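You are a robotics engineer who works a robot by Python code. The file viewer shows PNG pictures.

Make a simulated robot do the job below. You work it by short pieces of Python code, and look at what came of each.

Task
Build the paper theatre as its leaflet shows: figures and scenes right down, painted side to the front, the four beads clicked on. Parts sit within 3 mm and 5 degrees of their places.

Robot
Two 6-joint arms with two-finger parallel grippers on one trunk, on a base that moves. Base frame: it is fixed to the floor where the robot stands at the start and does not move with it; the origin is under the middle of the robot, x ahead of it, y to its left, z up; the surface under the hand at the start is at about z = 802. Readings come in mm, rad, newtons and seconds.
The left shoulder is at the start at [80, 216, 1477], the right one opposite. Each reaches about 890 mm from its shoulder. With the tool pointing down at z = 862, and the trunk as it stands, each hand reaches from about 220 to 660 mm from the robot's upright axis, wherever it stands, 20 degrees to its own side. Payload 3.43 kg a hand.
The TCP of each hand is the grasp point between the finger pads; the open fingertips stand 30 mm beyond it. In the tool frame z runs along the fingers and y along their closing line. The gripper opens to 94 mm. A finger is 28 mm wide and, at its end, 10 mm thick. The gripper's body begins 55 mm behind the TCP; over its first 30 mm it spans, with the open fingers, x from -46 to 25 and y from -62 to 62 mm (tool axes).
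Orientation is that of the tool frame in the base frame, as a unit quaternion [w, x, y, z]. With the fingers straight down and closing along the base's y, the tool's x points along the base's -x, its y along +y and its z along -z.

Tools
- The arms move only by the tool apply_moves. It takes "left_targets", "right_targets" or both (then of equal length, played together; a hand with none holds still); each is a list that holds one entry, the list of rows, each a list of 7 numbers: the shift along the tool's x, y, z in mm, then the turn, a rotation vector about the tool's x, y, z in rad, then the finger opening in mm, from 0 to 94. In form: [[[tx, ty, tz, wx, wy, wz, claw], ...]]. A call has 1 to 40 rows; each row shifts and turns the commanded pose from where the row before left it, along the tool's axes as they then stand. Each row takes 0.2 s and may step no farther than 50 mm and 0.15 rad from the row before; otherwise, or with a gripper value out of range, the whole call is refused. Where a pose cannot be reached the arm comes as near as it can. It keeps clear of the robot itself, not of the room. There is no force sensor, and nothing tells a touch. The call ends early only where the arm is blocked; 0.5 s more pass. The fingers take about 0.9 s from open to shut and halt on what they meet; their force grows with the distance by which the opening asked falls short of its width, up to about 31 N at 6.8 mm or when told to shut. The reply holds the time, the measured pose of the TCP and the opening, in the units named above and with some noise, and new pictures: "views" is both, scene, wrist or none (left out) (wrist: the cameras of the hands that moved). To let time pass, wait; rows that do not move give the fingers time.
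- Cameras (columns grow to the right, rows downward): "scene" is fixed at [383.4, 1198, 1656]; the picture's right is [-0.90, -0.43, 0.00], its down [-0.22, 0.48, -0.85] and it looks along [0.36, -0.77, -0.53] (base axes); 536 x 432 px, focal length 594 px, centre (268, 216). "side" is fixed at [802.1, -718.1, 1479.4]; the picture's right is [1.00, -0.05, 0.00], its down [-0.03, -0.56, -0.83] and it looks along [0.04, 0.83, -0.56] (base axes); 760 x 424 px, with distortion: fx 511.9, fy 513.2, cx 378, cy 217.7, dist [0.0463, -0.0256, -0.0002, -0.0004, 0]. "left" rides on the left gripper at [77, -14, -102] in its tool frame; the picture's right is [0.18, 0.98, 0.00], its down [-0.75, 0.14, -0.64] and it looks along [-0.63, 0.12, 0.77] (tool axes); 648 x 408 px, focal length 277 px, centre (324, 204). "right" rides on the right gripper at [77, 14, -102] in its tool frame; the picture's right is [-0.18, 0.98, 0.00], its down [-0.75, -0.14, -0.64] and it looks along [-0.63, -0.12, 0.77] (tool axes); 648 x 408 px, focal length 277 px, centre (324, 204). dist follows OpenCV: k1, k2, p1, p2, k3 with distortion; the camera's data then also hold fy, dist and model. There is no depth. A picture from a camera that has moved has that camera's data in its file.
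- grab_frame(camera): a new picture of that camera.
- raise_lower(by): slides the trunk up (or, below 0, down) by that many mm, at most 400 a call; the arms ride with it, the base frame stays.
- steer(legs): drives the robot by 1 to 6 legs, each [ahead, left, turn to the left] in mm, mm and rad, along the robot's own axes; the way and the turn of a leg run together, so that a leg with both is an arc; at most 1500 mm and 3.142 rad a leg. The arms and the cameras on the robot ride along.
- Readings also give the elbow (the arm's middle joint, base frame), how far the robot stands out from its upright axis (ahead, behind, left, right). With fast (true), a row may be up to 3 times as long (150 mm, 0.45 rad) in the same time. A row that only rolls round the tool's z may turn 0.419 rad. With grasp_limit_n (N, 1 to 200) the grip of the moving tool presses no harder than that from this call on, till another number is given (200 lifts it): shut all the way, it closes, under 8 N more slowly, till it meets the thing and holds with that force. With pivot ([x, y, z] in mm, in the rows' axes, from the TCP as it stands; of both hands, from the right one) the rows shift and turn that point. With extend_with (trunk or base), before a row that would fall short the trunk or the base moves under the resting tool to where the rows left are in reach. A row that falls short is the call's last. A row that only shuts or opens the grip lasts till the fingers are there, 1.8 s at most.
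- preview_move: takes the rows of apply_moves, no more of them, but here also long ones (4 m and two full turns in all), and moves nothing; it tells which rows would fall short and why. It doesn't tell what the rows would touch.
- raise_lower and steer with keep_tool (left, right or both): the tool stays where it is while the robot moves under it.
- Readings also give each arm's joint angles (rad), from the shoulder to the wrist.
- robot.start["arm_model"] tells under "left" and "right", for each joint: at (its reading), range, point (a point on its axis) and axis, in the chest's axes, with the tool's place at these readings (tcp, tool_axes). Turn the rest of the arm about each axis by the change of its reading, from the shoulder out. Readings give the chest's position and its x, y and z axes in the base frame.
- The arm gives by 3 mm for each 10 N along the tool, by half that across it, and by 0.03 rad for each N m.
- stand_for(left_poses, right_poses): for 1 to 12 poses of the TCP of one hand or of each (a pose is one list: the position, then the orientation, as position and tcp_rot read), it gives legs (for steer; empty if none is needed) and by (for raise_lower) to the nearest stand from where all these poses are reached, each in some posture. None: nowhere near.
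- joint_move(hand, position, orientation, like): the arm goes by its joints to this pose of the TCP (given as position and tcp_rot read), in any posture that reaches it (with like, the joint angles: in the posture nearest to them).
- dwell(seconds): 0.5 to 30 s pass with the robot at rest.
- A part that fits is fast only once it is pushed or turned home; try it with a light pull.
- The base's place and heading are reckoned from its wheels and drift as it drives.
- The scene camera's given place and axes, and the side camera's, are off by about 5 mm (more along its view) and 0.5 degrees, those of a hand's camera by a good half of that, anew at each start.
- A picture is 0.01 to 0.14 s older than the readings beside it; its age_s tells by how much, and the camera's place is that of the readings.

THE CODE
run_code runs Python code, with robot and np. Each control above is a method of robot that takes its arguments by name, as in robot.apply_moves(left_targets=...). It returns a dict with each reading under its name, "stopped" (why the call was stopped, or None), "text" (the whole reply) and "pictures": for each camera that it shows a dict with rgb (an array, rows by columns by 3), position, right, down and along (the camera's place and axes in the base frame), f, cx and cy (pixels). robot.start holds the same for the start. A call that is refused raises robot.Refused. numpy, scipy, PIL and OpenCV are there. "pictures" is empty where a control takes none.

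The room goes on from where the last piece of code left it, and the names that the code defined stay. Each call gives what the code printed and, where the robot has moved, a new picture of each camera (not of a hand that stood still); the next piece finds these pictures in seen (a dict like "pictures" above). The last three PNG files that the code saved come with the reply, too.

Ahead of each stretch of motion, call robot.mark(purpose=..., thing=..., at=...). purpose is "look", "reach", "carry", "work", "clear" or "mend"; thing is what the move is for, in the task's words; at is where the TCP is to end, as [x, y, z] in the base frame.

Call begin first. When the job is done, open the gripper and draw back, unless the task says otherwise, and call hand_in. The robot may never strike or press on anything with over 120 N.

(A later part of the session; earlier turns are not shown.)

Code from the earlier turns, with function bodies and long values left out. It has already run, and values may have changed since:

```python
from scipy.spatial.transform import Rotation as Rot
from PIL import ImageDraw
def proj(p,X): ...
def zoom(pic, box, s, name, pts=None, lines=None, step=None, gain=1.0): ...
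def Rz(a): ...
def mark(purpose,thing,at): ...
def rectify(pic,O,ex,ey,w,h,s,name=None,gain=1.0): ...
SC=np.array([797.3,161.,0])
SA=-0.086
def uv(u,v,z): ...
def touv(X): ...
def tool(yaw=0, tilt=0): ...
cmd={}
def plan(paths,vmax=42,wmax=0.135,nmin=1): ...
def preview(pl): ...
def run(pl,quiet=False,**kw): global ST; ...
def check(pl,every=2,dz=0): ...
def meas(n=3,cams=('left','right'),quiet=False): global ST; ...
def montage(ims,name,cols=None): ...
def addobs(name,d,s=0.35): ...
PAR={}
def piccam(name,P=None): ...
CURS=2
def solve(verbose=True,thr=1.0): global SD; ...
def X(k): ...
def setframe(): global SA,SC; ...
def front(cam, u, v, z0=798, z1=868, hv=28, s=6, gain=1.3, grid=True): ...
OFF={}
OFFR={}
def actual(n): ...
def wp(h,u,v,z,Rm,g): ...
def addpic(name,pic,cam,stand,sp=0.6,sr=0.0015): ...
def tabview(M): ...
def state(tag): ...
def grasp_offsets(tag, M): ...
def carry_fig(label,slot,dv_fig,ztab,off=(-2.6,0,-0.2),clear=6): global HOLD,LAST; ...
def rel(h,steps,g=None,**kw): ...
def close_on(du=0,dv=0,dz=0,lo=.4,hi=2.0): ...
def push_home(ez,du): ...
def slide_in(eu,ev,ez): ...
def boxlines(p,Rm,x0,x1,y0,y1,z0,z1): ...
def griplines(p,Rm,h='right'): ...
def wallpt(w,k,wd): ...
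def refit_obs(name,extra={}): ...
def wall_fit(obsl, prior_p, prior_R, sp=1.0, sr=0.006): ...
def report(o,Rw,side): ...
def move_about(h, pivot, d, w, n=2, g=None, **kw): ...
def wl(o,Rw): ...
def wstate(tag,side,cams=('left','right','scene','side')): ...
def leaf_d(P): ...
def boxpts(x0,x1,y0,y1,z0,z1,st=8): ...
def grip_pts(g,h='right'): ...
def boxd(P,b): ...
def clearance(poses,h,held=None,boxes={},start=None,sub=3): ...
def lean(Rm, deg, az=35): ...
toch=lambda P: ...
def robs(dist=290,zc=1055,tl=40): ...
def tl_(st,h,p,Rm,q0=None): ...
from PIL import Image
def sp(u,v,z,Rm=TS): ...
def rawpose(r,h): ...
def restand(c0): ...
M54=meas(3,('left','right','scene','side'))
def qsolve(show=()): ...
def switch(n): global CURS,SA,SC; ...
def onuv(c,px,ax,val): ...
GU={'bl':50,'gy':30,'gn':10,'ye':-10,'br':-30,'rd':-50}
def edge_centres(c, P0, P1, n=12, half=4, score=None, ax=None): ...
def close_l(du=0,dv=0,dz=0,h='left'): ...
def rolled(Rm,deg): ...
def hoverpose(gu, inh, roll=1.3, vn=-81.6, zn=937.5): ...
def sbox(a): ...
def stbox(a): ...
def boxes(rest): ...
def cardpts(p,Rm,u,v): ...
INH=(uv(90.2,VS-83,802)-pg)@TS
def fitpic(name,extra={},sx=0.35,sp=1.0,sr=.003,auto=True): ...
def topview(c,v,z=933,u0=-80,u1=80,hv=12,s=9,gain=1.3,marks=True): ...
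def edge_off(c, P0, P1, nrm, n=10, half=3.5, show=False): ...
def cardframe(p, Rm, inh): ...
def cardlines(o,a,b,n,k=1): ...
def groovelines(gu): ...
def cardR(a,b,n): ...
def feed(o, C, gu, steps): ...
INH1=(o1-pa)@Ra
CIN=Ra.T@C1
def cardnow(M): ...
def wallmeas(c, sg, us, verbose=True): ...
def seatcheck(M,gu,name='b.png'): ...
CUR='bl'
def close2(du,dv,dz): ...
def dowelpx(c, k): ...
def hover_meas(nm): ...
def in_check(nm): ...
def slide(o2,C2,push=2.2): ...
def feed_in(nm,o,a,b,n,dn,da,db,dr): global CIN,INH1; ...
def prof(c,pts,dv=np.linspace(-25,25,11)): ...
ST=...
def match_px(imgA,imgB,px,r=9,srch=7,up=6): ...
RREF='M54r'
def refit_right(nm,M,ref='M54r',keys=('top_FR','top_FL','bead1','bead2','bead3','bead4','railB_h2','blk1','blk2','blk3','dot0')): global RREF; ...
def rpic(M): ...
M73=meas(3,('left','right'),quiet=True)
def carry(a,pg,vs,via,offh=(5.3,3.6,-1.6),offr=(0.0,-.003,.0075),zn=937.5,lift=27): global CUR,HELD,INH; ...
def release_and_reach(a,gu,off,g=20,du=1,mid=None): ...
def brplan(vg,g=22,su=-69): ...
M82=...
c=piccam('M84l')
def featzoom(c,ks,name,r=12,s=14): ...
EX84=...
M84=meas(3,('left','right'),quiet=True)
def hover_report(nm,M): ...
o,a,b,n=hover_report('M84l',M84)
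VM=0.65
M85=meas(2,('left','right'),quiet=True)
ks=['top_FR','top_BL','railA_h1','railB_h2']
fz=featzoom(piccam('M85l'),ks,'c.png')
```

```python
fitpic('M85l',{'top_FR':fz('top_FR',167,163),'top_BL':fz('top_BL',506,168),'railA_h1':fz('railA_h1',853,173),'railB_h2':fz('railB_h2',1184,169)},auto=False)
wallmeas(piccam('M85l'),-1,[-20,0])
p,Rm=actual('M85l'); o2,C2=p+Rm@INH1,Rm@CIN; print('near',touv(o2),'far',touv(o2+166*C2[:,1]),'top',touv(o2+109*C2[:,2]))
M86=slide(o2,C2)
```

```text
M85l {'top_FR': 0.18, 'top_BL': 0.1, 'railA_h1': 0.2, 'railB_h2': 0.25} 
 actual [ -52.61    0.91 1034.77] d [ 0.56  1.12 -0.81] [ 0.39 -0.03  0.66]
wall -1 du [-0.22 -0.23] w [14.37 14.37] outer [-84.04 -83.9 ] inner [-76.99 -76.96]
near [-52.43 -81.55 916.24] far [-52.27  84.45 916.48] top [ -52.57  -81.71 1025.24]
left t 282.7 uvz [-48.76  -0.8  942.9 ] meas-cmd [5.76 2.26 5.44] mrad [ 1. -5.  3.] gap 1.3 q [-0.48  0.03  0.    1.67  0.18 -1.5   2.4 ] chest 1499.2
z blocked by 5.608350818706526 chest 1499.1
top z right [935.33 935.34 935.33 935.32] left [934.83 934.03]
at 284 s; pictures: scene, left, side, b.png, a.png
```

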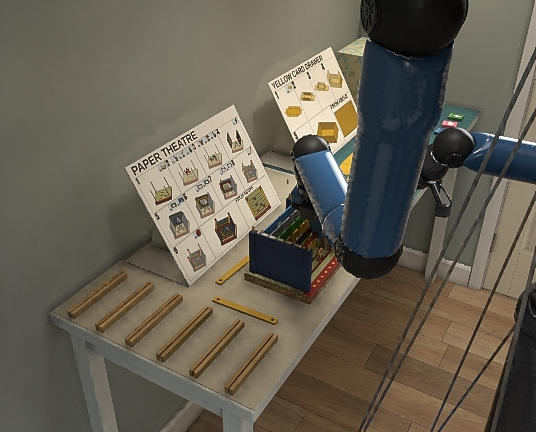

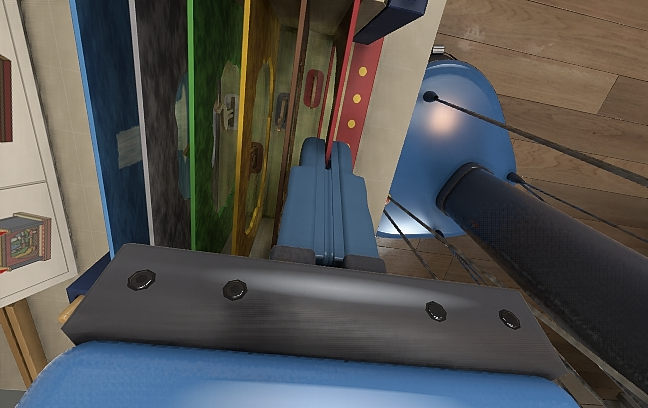

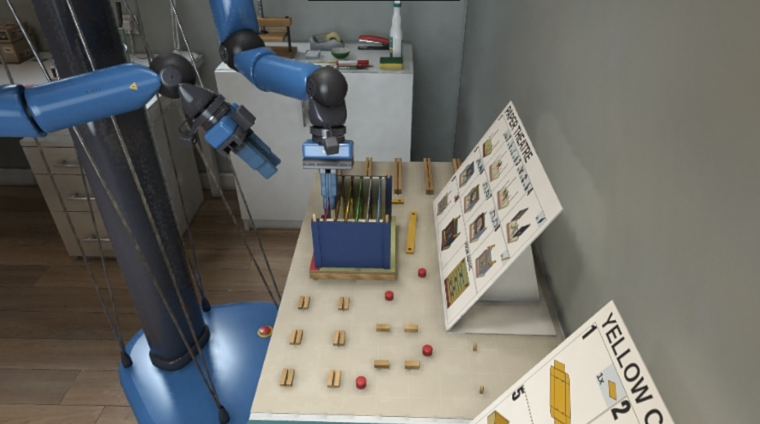

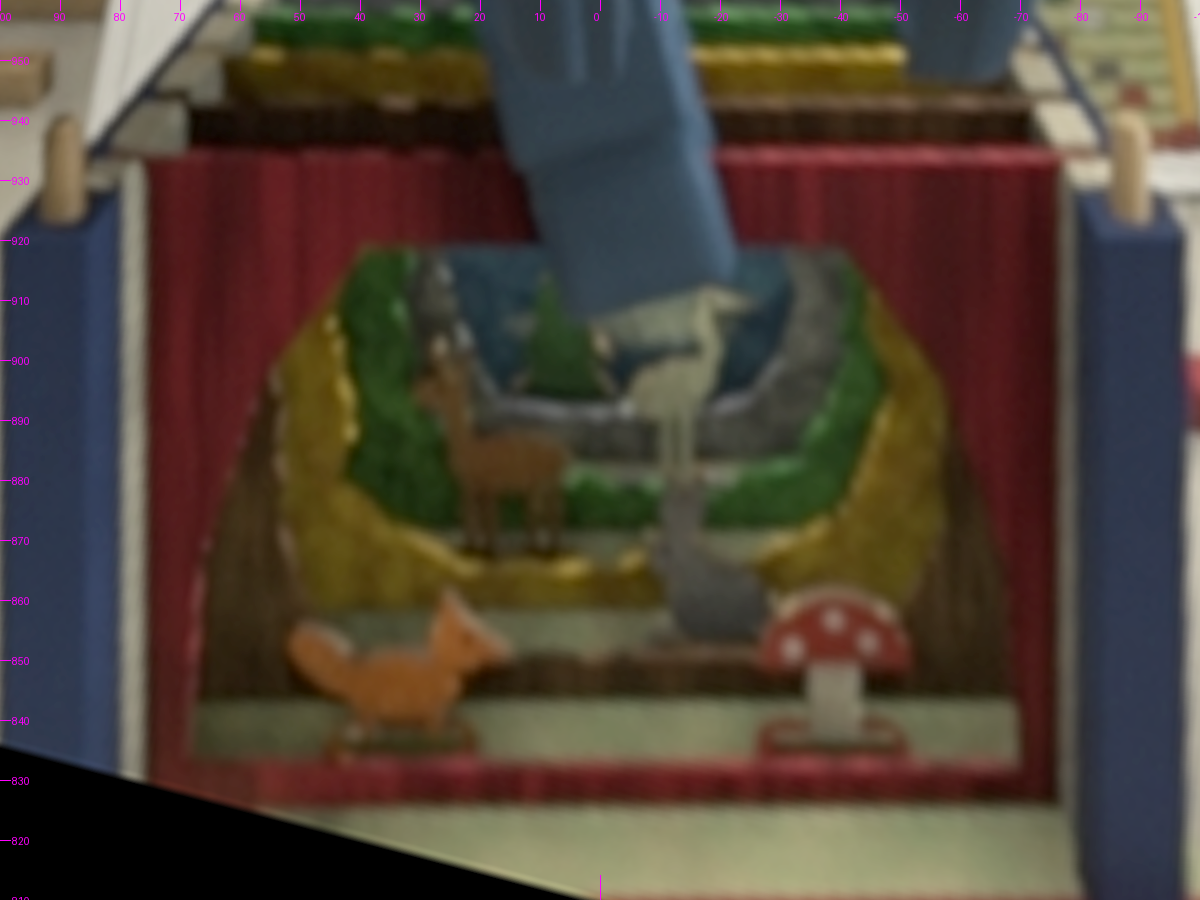

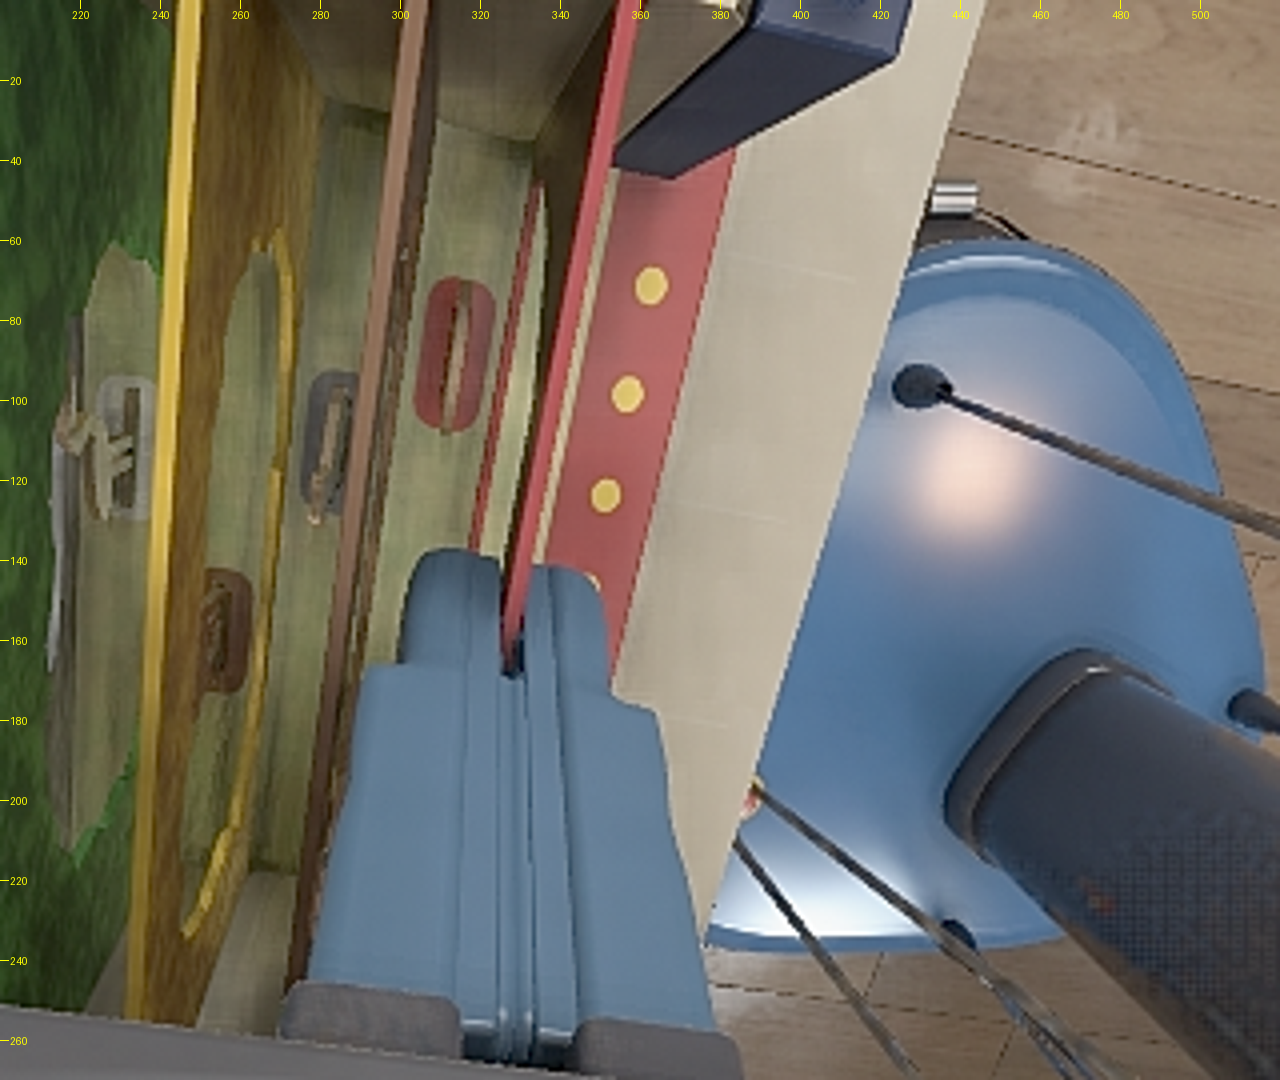

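```python
def hole_c(c,P,r=6.5,s=12):
    # centre of a dark round hole in a yellow face, found in the face's plane
    o=rectify(c,P-r*Rz(SA)[:,0]-r*Rz(SA)[:,1],Rz(SA)[:,0],Rz(SA)[:,1],2*r,2*r,s).astype(float)
    y=o[...,0]*.5+o[...,1]*.5-o[...,2]; g=(np.arange(o.shape[0])+.5)/s-r; uu,vv=np.meshgrid(g,g); cu=cv=0
    for it in range(3):
        rr=np.hypot(uu-cu,vv-cv); ref=np.median(y[(rr>4.6)&(rr<5.8)]); lo=np.percentile(y[rr<3],50)
        w=(y<(ref+lo)/2)&(rr<5); cu,cv=uu[w].mean(),vv[w].mean()
    return P+Rz(SA)@[cu,cv,0],2*np.sqrt(w.sum()/s/s/np.pi)
for nm in ['M54l','M57l','M58l','M60l','M61l','M62l','M63l','M67l','M68l','M70l','M74l','M75l','M79l','M80l','M82l','M84l','M85l']:
    c=piccam(nm); out=[]
    for k in ['railA_h1','railA_h2','railB_h1','railB_h2']:
        q=proj(c,X(k))[0]
        vis=12<q[0]<640 and 8<q[1]<240 and not (265<q[0]<390 and q[1]>130)
        if k=='railA_h2' and nm in('M74l','M75l','M79l','M80l','M84l','M85l','M68l'): vis=vis and nm in('M74l','M68l','M75l','M79l','M80l')
        if vis:
            P,d=hole_c(c,X(k))
            if 6<d<8.2: addobs(nm,{k:proj(c,P)[0]},.2); out.append((k[4:],np.round(touv(P)[:2],1).tolist(),round(d,1)))
    print(nm,out)
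qsolve(['M57l','M84l','M70l']); setframe()
for k in ['railA_h1','railA_h2','railB_h1','railB_h2','top_FL','top_FR','top_BL','top_BR','bead1','bead2','bead3','bead4']: print(k,touv(X(k)),SD['X_'+k])
print(SC,SA,PAR['zt'],PAR['zs'],PAR['zd'])
def railview(c,k,name=None,s=8):
    h1,h2=X(k+'_h1'),X(k+'_h2'); e=(h2-h1)/np.linalg.norm(h2-h1); w=np.cross([0,0,1],e); m=(h1+h2)/2
    im=Image.fromarray(rectify(c,m-85*e+16*w,e,-w,170,32,s,gain=1.3)); d=ImageDraw.Draw(im)
    for x in(-75,-68,68,75):
        for y in(-8,0,8): X_,Y_=(x+85)*s,(16-y)*s; d.line([(X_-6,Y_),(X_+6,Y_)],fill=(255,0,255)); d.line([(X_,Y_-6),(X_,Y_+6)],fill=(255,0,255))
    return im
montage([railview(piccam('M57l'),'railA'),railview(piccam('M67l'),'railA'),railview(piccam('M70l'),'railB'),railview(piccam('M52l'),'railB')],'a.png',1)
```

```text
M54l [('B_h1', [-41.5, 186.0], np.float64(7.3))]
M57l [('A_h1', [116.2, -2.6], np.float64(7.0)), ('A_h2', [126.4, 132.4], np.float64(7.0)), ('B_h2', [93.7, 189.9], np.float64(7.0))]
M58l [('A_h1', [116.5, -2.7], np.float64(7.0)), ('A_h2', [127.0, 132.4], np.float64(7.1))]
M60l [('B_h2', [94.0, 190.9], np.float64(7.6))]
M61l [('B_h2', [94.1, 190.7], np.float64(7.6))]
M62l [('A_h1', [116.7, -2.8], np.float64(7.0)), ('A_h2', [127.2, 132.7], np.float64(7.1)), ('B_h2', [94.4, 190.6], np.float64(7.0))]
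M63l [('A_h1', [116.6, -2.9], np.float64(7.0)), ('A_h2', [127.4, 132.7], np.float64(7.2))]
M67l [('A_h1', [116.8, -2.9], np.float64(7.1)), ('A_h2', [127.2, 132.7], np.float64(7.2)), ('B_h2', [94.9, 190.8], np.float64(7.1))]
M68l [('A_h1', [116.6, -3.0], np.float64(6.9)), ('A_h2', [127.7, 132.7], np.float64(7.2))]
M70l [('B_h2', [94.0, 191.0], np.float64(7.2))]
M74l [('A_h1', [116.8, -2.7], np.float64(7.1)), ('A_h2', [127.0, 132.8], np.float64(6.9)), ('B_h2', [94.8, 190.8], np.float64(7.0))]
M75l [('A_h1', [117.1, -2.7], np.float64(7.3)), ('A_h2', [127.6, 132.9], np.float64(7.1))]
M79l [('A_h1', [117.1, -3.1], np.float64(7.1)), ('A_h2', [127.6, 132.8], np.float64(7.2))]
M80l [('A_h1', [116.9, -3.1], np.float64(7.1)), ('A_h2', [127.5, 132.5], np.float64(7.4))]
M82l [('B_h1', [-42.1, 185.1], np.float64(7.5))]
M84l [('A_h1', [116.1, -2.7], np.float64(7.2)), ('B_h2', [94.4, 190.9], np.float64(7.1))]
M85l [('A_h1', [116.2, -2.7], np.float64(7.3))]
cost 372.3 n 873 it 3
he_left [-1.4   1.03  5.59] [ 5.94  3.02 -0.25] sd [0.18 0.13 0.36] [0.68 0.75 0.65]
he_right [-2.61 -5.18  4.82] [ 0.14  0.43 -0.71] sd [0.17 0.13 0.35] [0.72 0.68 0.76]
st_0 [7.46 7.54] 14.53944335665491
st_1 [4.46 4.21] 14.183293950616239
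st_2 [3.61 9.65] 21.305326801788855
M57l 13 rms 0.23 d [-0.05  0.62  0.04] [-1.25 -0.23 -0.71] []
M70l 3 rms 0.17 d [-0.08 -0.24 -0.04] [ 0.43 -0.38 -0.21] []
M84l 5 rms 0.34 d [ 0.2   0.14 -0.66] [-0.27 -0.7   0.82] []
railA_h1 [116.72  -2.71 807.46] [0.29 0.27 0.57]
railA_h2 [127.14 132.8  807.9 ] [0.32 0.38 0.61]
railB_h1 [-41.31 185.95 807.8 ] [0.33 0.35 0.48]
railB_h2 [ 94.54 190.86 807.69] [0.28 0.32 0.42]
top_FL [-68.09  82.96 947.47] [0.29 0.31 0.38]
top_FR [-68.13 -83.12 947.63] [0.26 0.28 0.35]
top_BL [ 68.18  83.05 947.46] [0.28 0.31 0.39]
top_BR [ 68.22 -83.09 947.36] [0.26 0.28 0.39]
bead1 [139.83 -80.13 808.67] [0.69 0.54 0.69]
bead2 [  74.61 -149.44  808.41] [0.72 0.7  0.8 ]
bead3 [ 140.94 -279.85  808.5 ] [0.56 0.45 0.61]
bead4 [  33.69 -348.21  808.7 ] [0.61 0.54 0.68]
[806.74 168.46   0.  ] -0.07204939747641659 [823.83] [808.71] [947.48]
at 284 s; pictures: a.png
```

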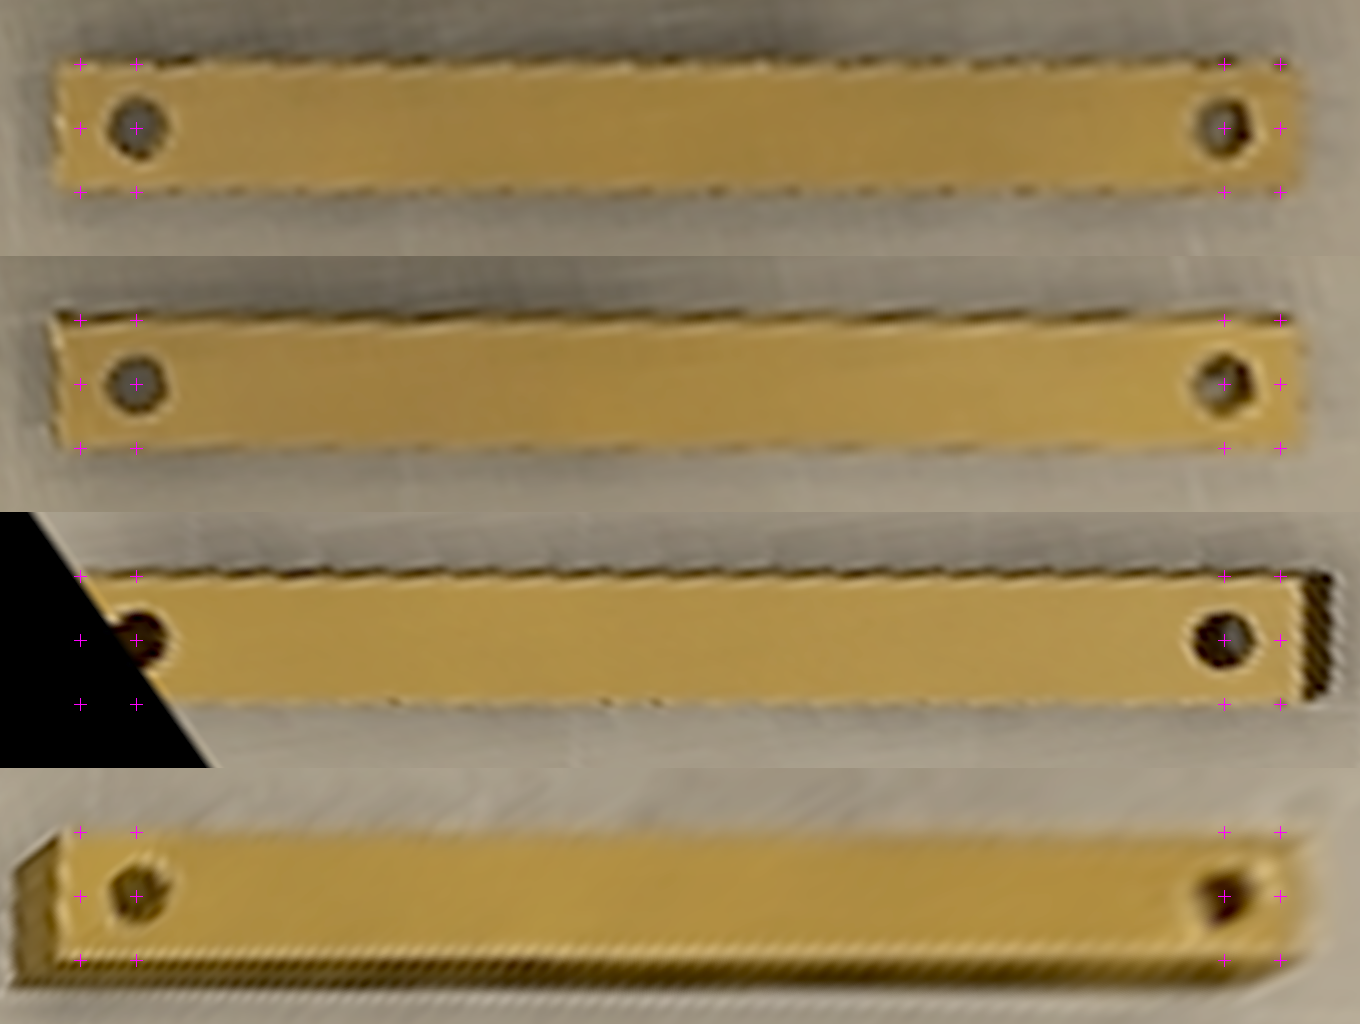

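```python
def railgrip(k,d=44):
    h1,h2=X(k+'_h1'),X(k+'_h2'); e=h2-h1; e[2]=0; e/=np.linalg.norm(e); eu=e@Rz(SA)
    return touv(h1+d*e),np.degrees(np.arctan2(eu[1],eu[0]))
gB,yB=railgrip('railB'); print(gB,yB)
p0,R0_=cmd['left']; mark('clear','red scene',uv(-50,2,990))
run({'left':[(p0+[0,0,3],R0_,0),(p0+[0,0,3],R0_,9.5)]},quiet=True); print('gap',ST['left_finger_gap'])
p1=cmd['left'][0]
OFF['left']=Rz(SA)@np.array([3.5,2.5,2.5]); OFFR['left']=Rot.from_rotvec(Rz(SA)@[.003,-.001,.002]).as_matrix()
RB=tool(yB,0)
pl=plan({'left':[(p1+[0,0,30],R0_,9.5),(p1+Rz(SA)@[0,8,48],R0_,12),wp('left',-25,110,1000,tool(45,-7),26),wp('left',0,178,965,tool(10,-1),32),wp('left',gB[0],gB[1],900,RB,32),wp('left',gB[0],gB[1],840,RB,32)]},vmax=42)
B=boxes([]); B['placed']=(-31,52,-83,83,823,932.4); B['stands']=(-80,340,228,395,802,815); B['rhand']=(-260,-140,-70,30,990,1130)
clearance(pl['left'],'left',None,B); check(pl,2); t=preview(pl); print(t)
if t.startswith('every') and ST['left_finger_gap']>7:
    mark('reach','yellow rail',uv(gB[0],gB[1],833)); run(pl)
    M87=meas(2,('left','right')); addpic('M87l',M87['left'],'left',CURS)
    seatcheck(M87,-50)
    zoom(piccam('M87l'),(180,0,470,270),4,'a.png',gain=1.3,pts=[X('railB_h1'),X('railB_h2')])
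```

```text
[  2.66 187.54 807.8 ] 2.069965464347826
gap 10.2
{'hand/wallL': (33.2, 4), 'hand/wallR': (54.6, 0), 'hand/FL': (21.2, 4), 'hand/FR': (58.5, 0), 'hand/placed': (4.8, 0), 'hand/stands': (14.1, 16), 'hand/rhand': (39.9, 0)}
left 0 [-53.91  -2.4  964.19] tip [-54.08 -10.38 935.27] q [-0.49  0.03  0.    1.74  0.18 -1.57  2.43] err 0.0 elb [ 120.59  193.58 -361.05]
left 2 [-49.51  40.09 994.28] tip [-50.55  33.01 965.14] q [-0.4  -0.01  0.    1.88  0.2  -1.73  2.21] err 0.0 elb [ 109.38  203.03 -362.6 ]
left 4 [-41.82  67.24 996.55] tip [-43.94  61.87 967.11] q [-0.34 -0.01  0.    1.89  0.19 -1.82  1.91] err 0.0 elb [ 112.1   204.19 -362.4 ]
left 6 [-33.57  91.83 997.38] tip [-36.2   88.26 967.71] q [-0.29 -0.    0.    1.89  0.16 -1.89  1.6 ] err 0.0 elb [ 114.76  205.13 -362.18]
left 8 [-23.93 121.27 996.27] tip [-26.36 119.22 966.44] q [-0.23 -0.01  0.    1.9   0.11 -1.92  1.28] err 0.0 elb [ 111.45  208.12 -362.56]
left 10 [-12.75 150.65 985.93] tip [-14.36 149.79 955.98] q [-0.17 -0.03  0.    1.9   0.05 -1.89  0.95] err 0.0 elb [ 104.03  211.45 -363.19]
left 12 [ -3.47 175.61 962.29] tip [ -4.01 175.43 932.3 ] q [-0.11 -0.06  0.    1.85  0.01 -1.8   0.63] err 0.0 elb [  93.38  214.08 -363.77]
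left 14 [ -0.84 185.04 886.95] tip [ -0.87 184.95 856.95] q [-0.09 -0.07  0.    1.63  0.   -1.55  0.47] err 0.0 elb [  89.89  214.72 -363.89]
left 16 [ -0.84 185.04 837.5 ] tip [ -0.87 184.95 807.5 ] q [-0.09 -0.04  0.    1.44  0.   -1.4   0.47] err 0.0 elb [ 100.56  213.74 -363.43]
every row is in reach
left t 288.4 uvz [  1.58 187.34 839.5 ] meas-cmd [2.41 2.3  2.  ] mrad [-1. -3. -0.] gap 32.5 q [-0.08 -0.05  0.    1.45  0.   -1.4   0.46] chest 1497.8
left uvz [  1.57 186.69 840.  ] meas-cmd [2.4  1.64 2.5 ] mrad [-3.2 -3.8  3.4] sd [0.21 0.55 0.13] gap 32.5 chest 1497.8
right uvz [-167.52  -20.49 1027.52] meas-cmd [-0.69  3.19 -0.16] mrad [ 3.6 -1.2 -4.4] sd [0.24 0.24 0.17] gap 24.4 chest 1497.8
top z right [935.08 935.06 935.03 934.98] left [934.77 932.33]
at 289 s; pictures: scene, left, side, b.png, a.png
```

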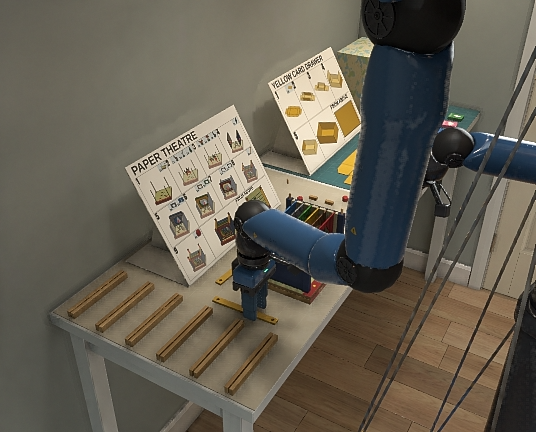

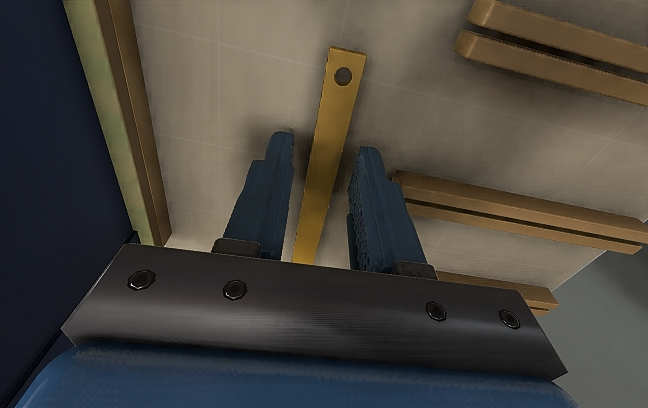

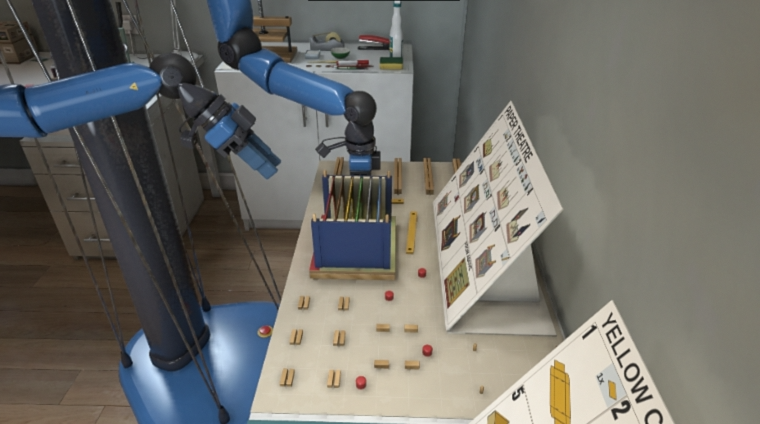

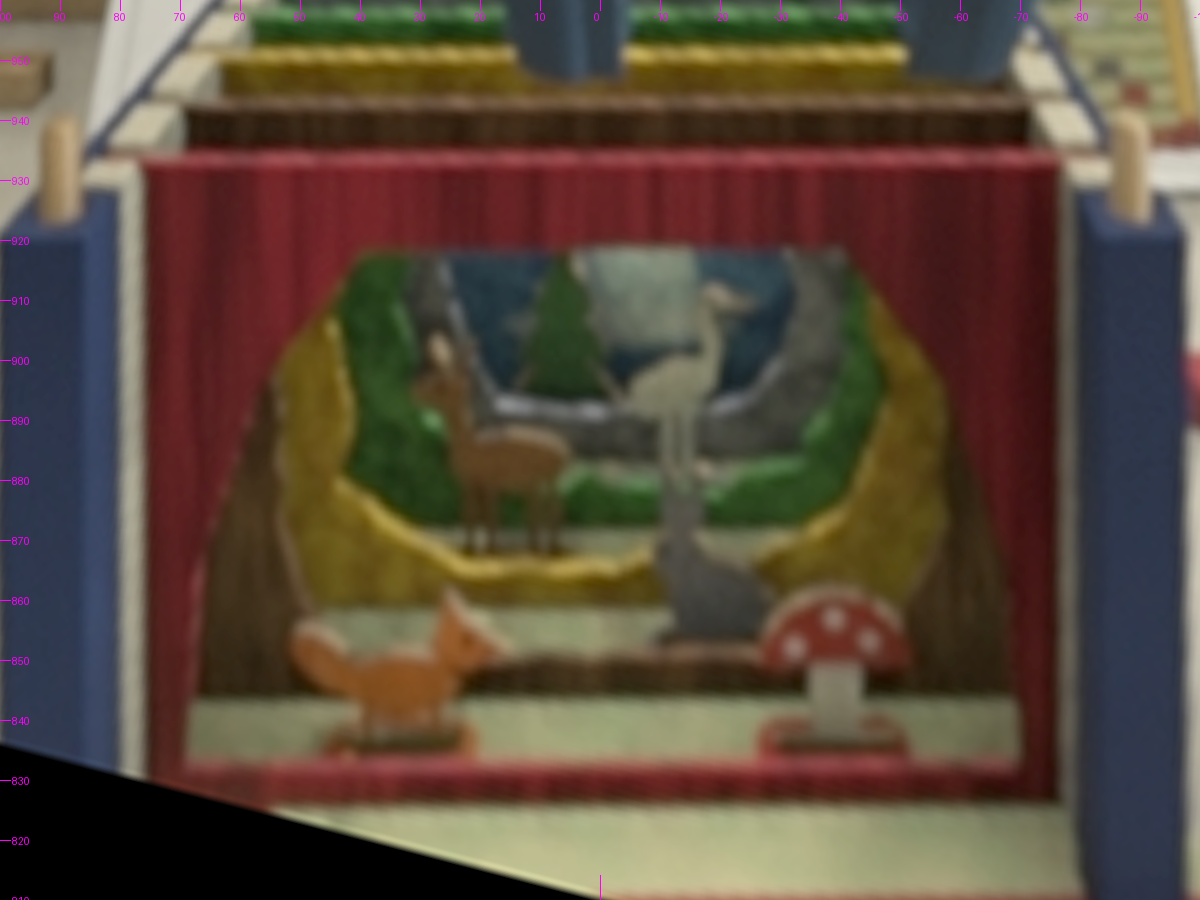

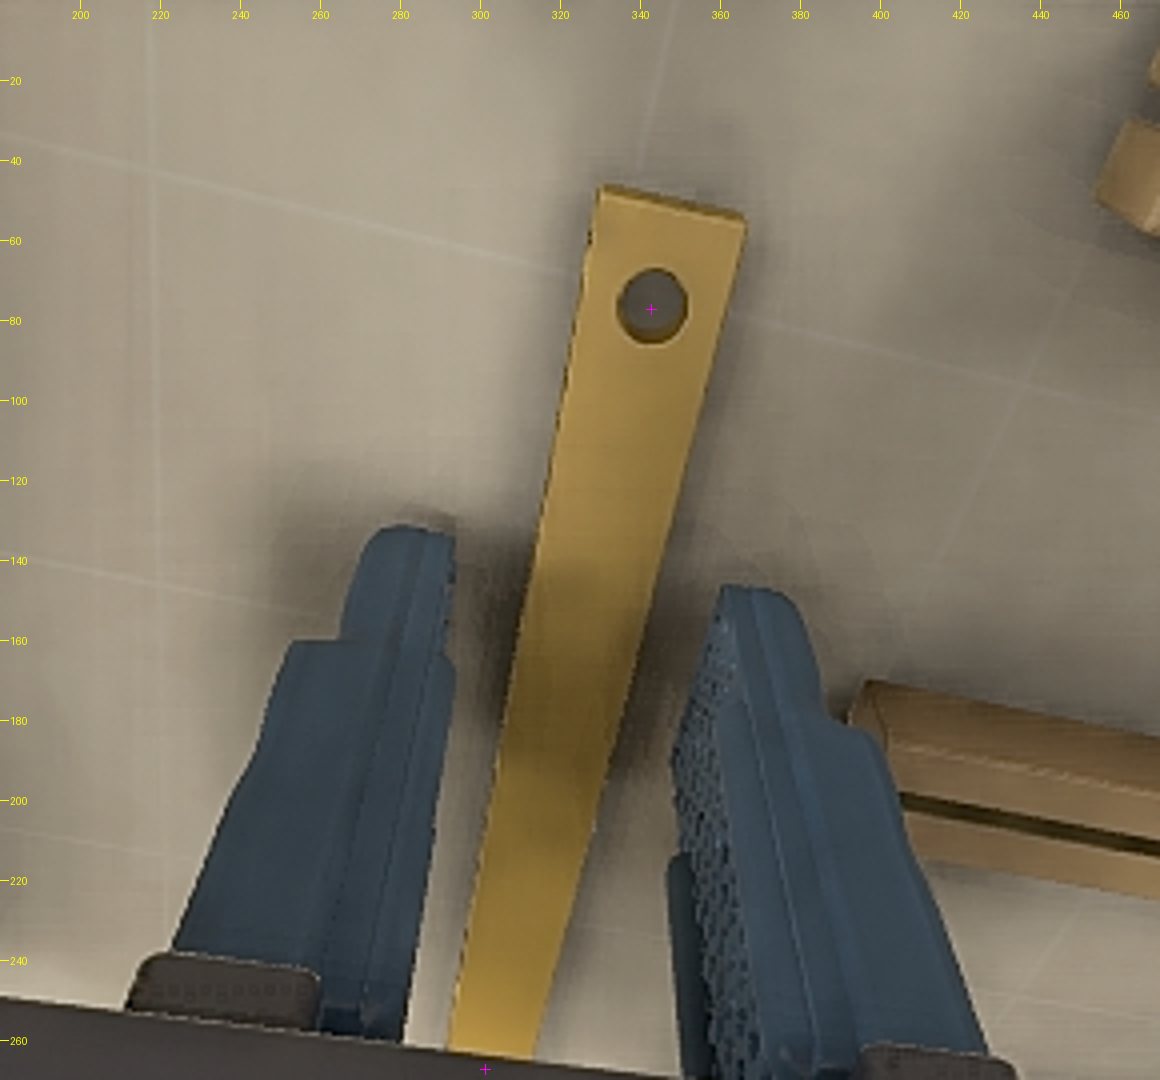

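```python
refit_right('M87r',M87)
seatcheck(M87,-50)
c=piccam('M87l')
def rail_edges(c,h1,e,segs=((8,28),(34,54),(70,100))):
    w=np.cross([0,0,1],e); out=[]
    for a0,a1 in segs:
        l=edge_off(c,h1+a0*e+8*w,h1+a1*e+8*w,w,4,2.5).mean(); r=edge_off(c,h1+a0*e-8*w,h1+a1*e-8*w,w,4,2.5).mean(); out.append([(a0+a1)/2,(l+r)/2,16+l-r])
    return np.array(out)
h1=X('railB_h1'); e=X('railB_h2')-h1; e[2]=0; e/=np.linalg.norm(e)
E=rail_edges(c,h1,e); print(E); P,d=hole_c(c,h1); print(touv(P),touv(h1),d)
p,Rm=actual('M87l'); w=np.cross([0,0,1],e)
lat=(h1+44*e+E[1,1]*w-(p+32*Rm[:,2]))@w; yaw=np.arctan2(*(e[[1,0]]))+np.polyfit(E[:,0],E[:,1],1)[0]-np.arctan2(-Rm[1,0],-Rm[0,0]); print(lat,yaw,touv(p+30*Rm[:,2]),Rm[:,2]@Rz(SA))
p0,R0_=cmd['left']; Q=Rot.from_rotvec(np.cross(Rm[:,2],[0,0,-1])+[0,0,yaw]).as_matrix()
p1=p0+lat*w+[0,0,833.0-p[2]]
run({'left':[(p1+[0,0,2],Q@R0_,28),(p1,Q@R0_,24)]})
M88=meas(2,('left',)); addpic('M88l',M88['left'],'left',CURS)
zoom(piccam('M88l'),(230,20,430,220),5,'a.png',gain=1.3,pts=[X('railB_h1')])
```

```text
M87r {'top_FR': 0.18, 'top_FL': 0.11, 'bead2': 0.09, 'bead3': 0.03, 'bead4': 0.05, 'railB_h2': 0.11, 'blk1': 0.04, 'blk2': 0.04, 'blk3': 0.17, 'dot0': 0.15} 
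 actual [-166.89  -21.5  1027.21] d [ 0.63 -1.01 -0.31] [-0.28  0.67  0.28]
top z right [935.06 935.06 935.06 935.03] left [934.99 932.53]
[[18.    0.1  15.57]
 [44.    0.03 16.18]
 [85.    0.18 16.  ]]
[-41.7  185.98 807.8 ] [-41.31 185.95 807.8 ] 7.235546581700009
1.0478959068134042 -0.00010970092673198706 [  1.65 186.5  810.  ] [ 0.   -0.01 -1.  ]
left t 290.3 uvz [  2.44 189.21 833.9 ] meas-cmd [3.32 3.12 3.4 ] mrad [-1. -2.  2.] gap 24.1 q [-0.08 -0.04  0.    1.42 -0.   -1.39  0.46] chest 1497.8
left uvz [  2.06 188.21 833.49] meas-cmd [2.94 2.12 2.99] mrad [-1.4 -2.2  1.7] sd [0.45 0.97 0.36] gap 24.1 chest 1497.8
right uvz [-167.79  -20.69 1027.4 ] meas-cmd [-0.95  2.99 -0.28] mrad [ 2.9 -0.3 -3.8] sd [0. 0. 0.] gap 24.4 chest 1497.8
at 291 s; pictures: scene, left, side, b.png, a.png
```

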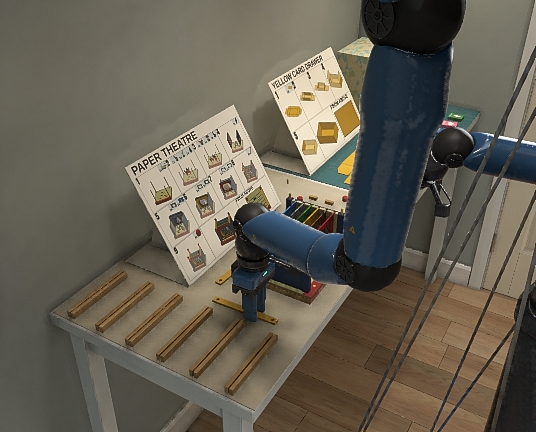

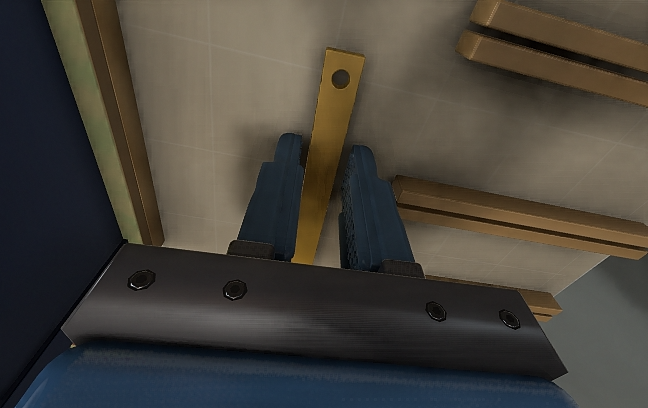

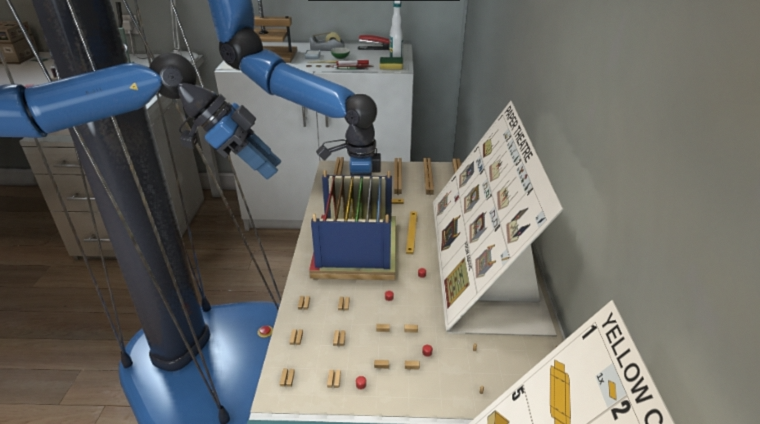

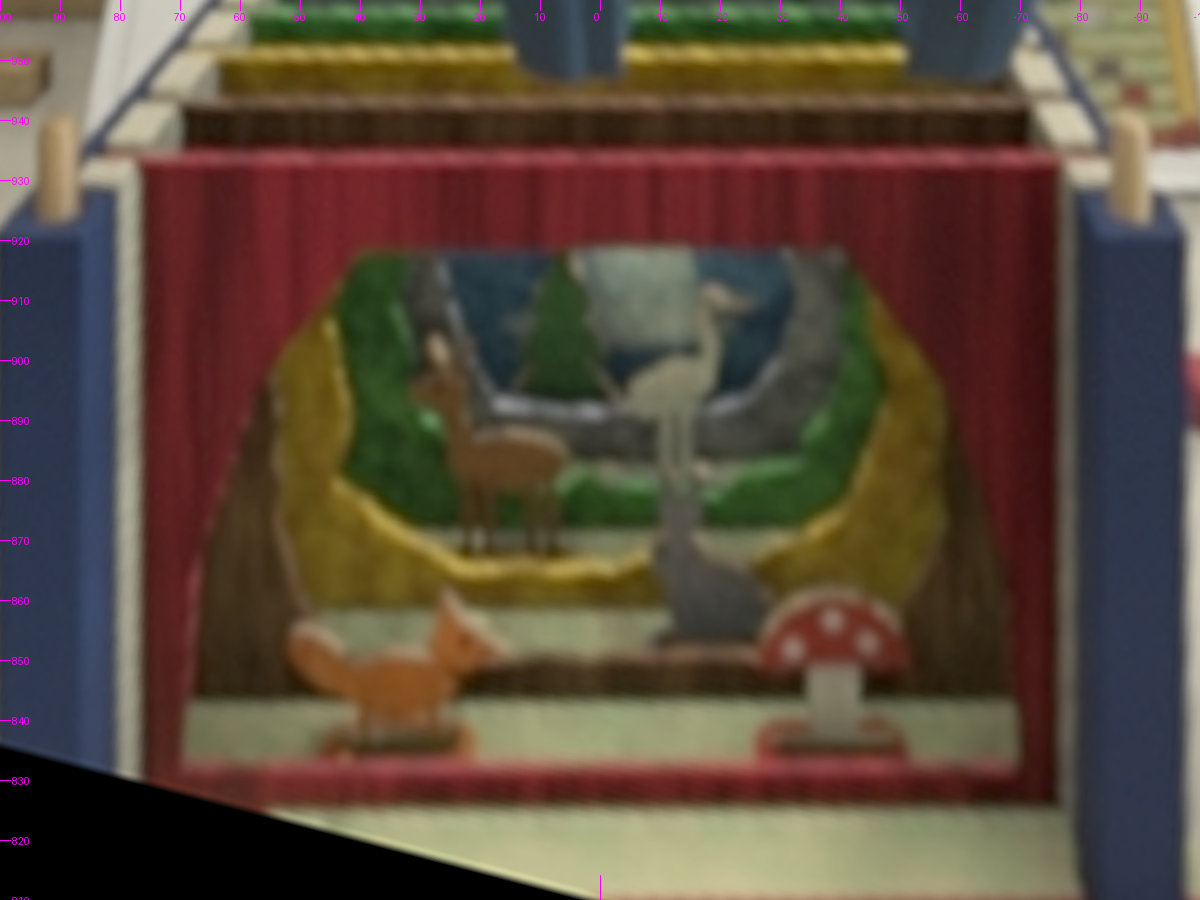

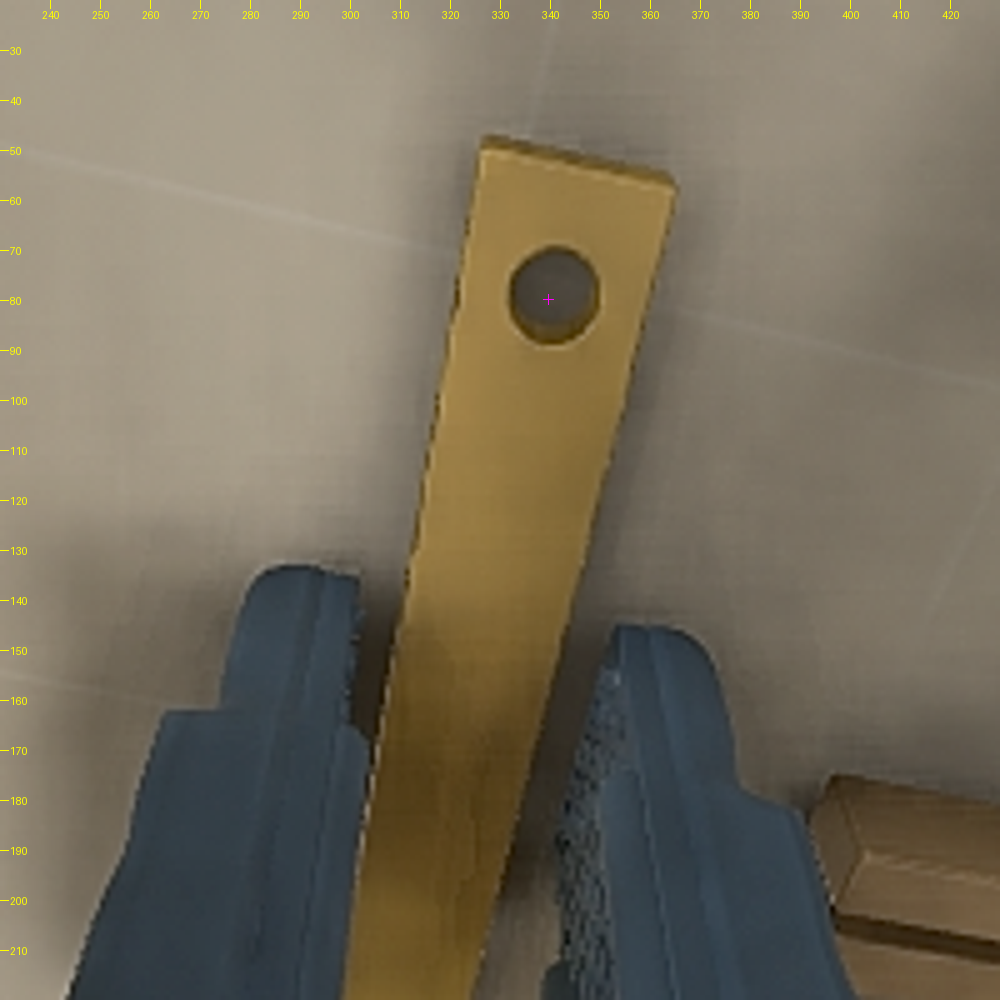

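```python
c0=piccam(RREF)
for nmA,MA in [('M54',M54),('M73',M73),('M82',M82)]:
    print(nmA,[(k,np.round(match_px(MA['right']['rgb'],M87['right']['rgb'],proj(c0,X(k))[0],r=6)[0]-proj(c0,X(k))[0],2).tolist()) for k in ['dot0','top_FR','top_FL','top_BL','blk1','blk2','blk3','bead2','bead4']])
run({'left':[(cmd['left'][0],cmd['left'][1],0)]})
M89=meas(2,('left',)); addpic('M89l',M89['left'],'left',CURS); c=piccam('M89l')
E=rail_edges(c,h1,e,((8,18),(18,28))); print(E); P,d=hole_c(c,h1); print(touv(P),d)
zoom(c,(230,20,430,220),5,'a.png',gain=1.3,pts=[X('railB_h1')])
```

```text
M54 [('dot0', [0.21, 0.19]), ('top_FR', [0.02, 0.13]), ('top_FL', [0.24, 0.37]), ('top_BL', [-0.01, 0.03]), ('blk1', [0.02, -0.01]), ('blk2', [-0.01, 0.01]), ('blk3', [0.15, 0.14]), ('bead2', [-0.04, 0.01]), ('bead4', [-0.04, 0.07])]
M73 [('dot0', [0.2, 0.38]), ('top_FR', [0.43, -0.01]), ('top_FL', [-0.16, 0.32]), ('top_BL', [-0.09, -0.08]), ('blk1', [0.11, -0.13]), ('blk2', [0.04, -0.02]), ('blk3', [-0.01, -0.01]), ('bead2', [0.3, -0.09]), ('bead4', [-0.01, -0.09])]
M82 [('dot0', [-0.05, 0.41]), ('top_FR', [0.03, 0.14]), ('top_FL', [-0.18, 0.24]), ('top_BL', [-0.05, 0.06]), ('blk1', [-0.02, 0.01]), ('blk2', [-0.0, 0.0]), ('blk3', [-0.04, 0.04]), ('bead2', [0.15, -0.0]), ('bead4', [-0.0, 0.04])]
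left t 292.1 uvz [  2.54 189.21 833.6 ] meas-cmd [3.42 3.12 3.1 ] mrad [ 1. -2.  2.] gap 15.2 q [-0.08 -0.04  0.    1.42 -0.   -1.38  0.46] chest 1497.8
left uvz [  2.13 188.22 833.26] meas-cmd [3.   2.13 2.76] mrad [-1.3 -2.1  1.7] sd [0.49 0.96 0.34] gap 15.2 chest 1497.8
right uvz [-167.79  -20.69 1027.4 ] meas-cmd [-0.95  2.99 -0.28] mrad [ 2.9 -0.3 -3.8] sd [0. 0. 0.] gap 24.4 chest 1497.8
[[13.    0.8  15.72]
 [23.    0.8  15.74]]
[-41.67 186.67 807.8 ] 6.988768392688808
at 293 s; pictures: scene, left, side, a.png
```

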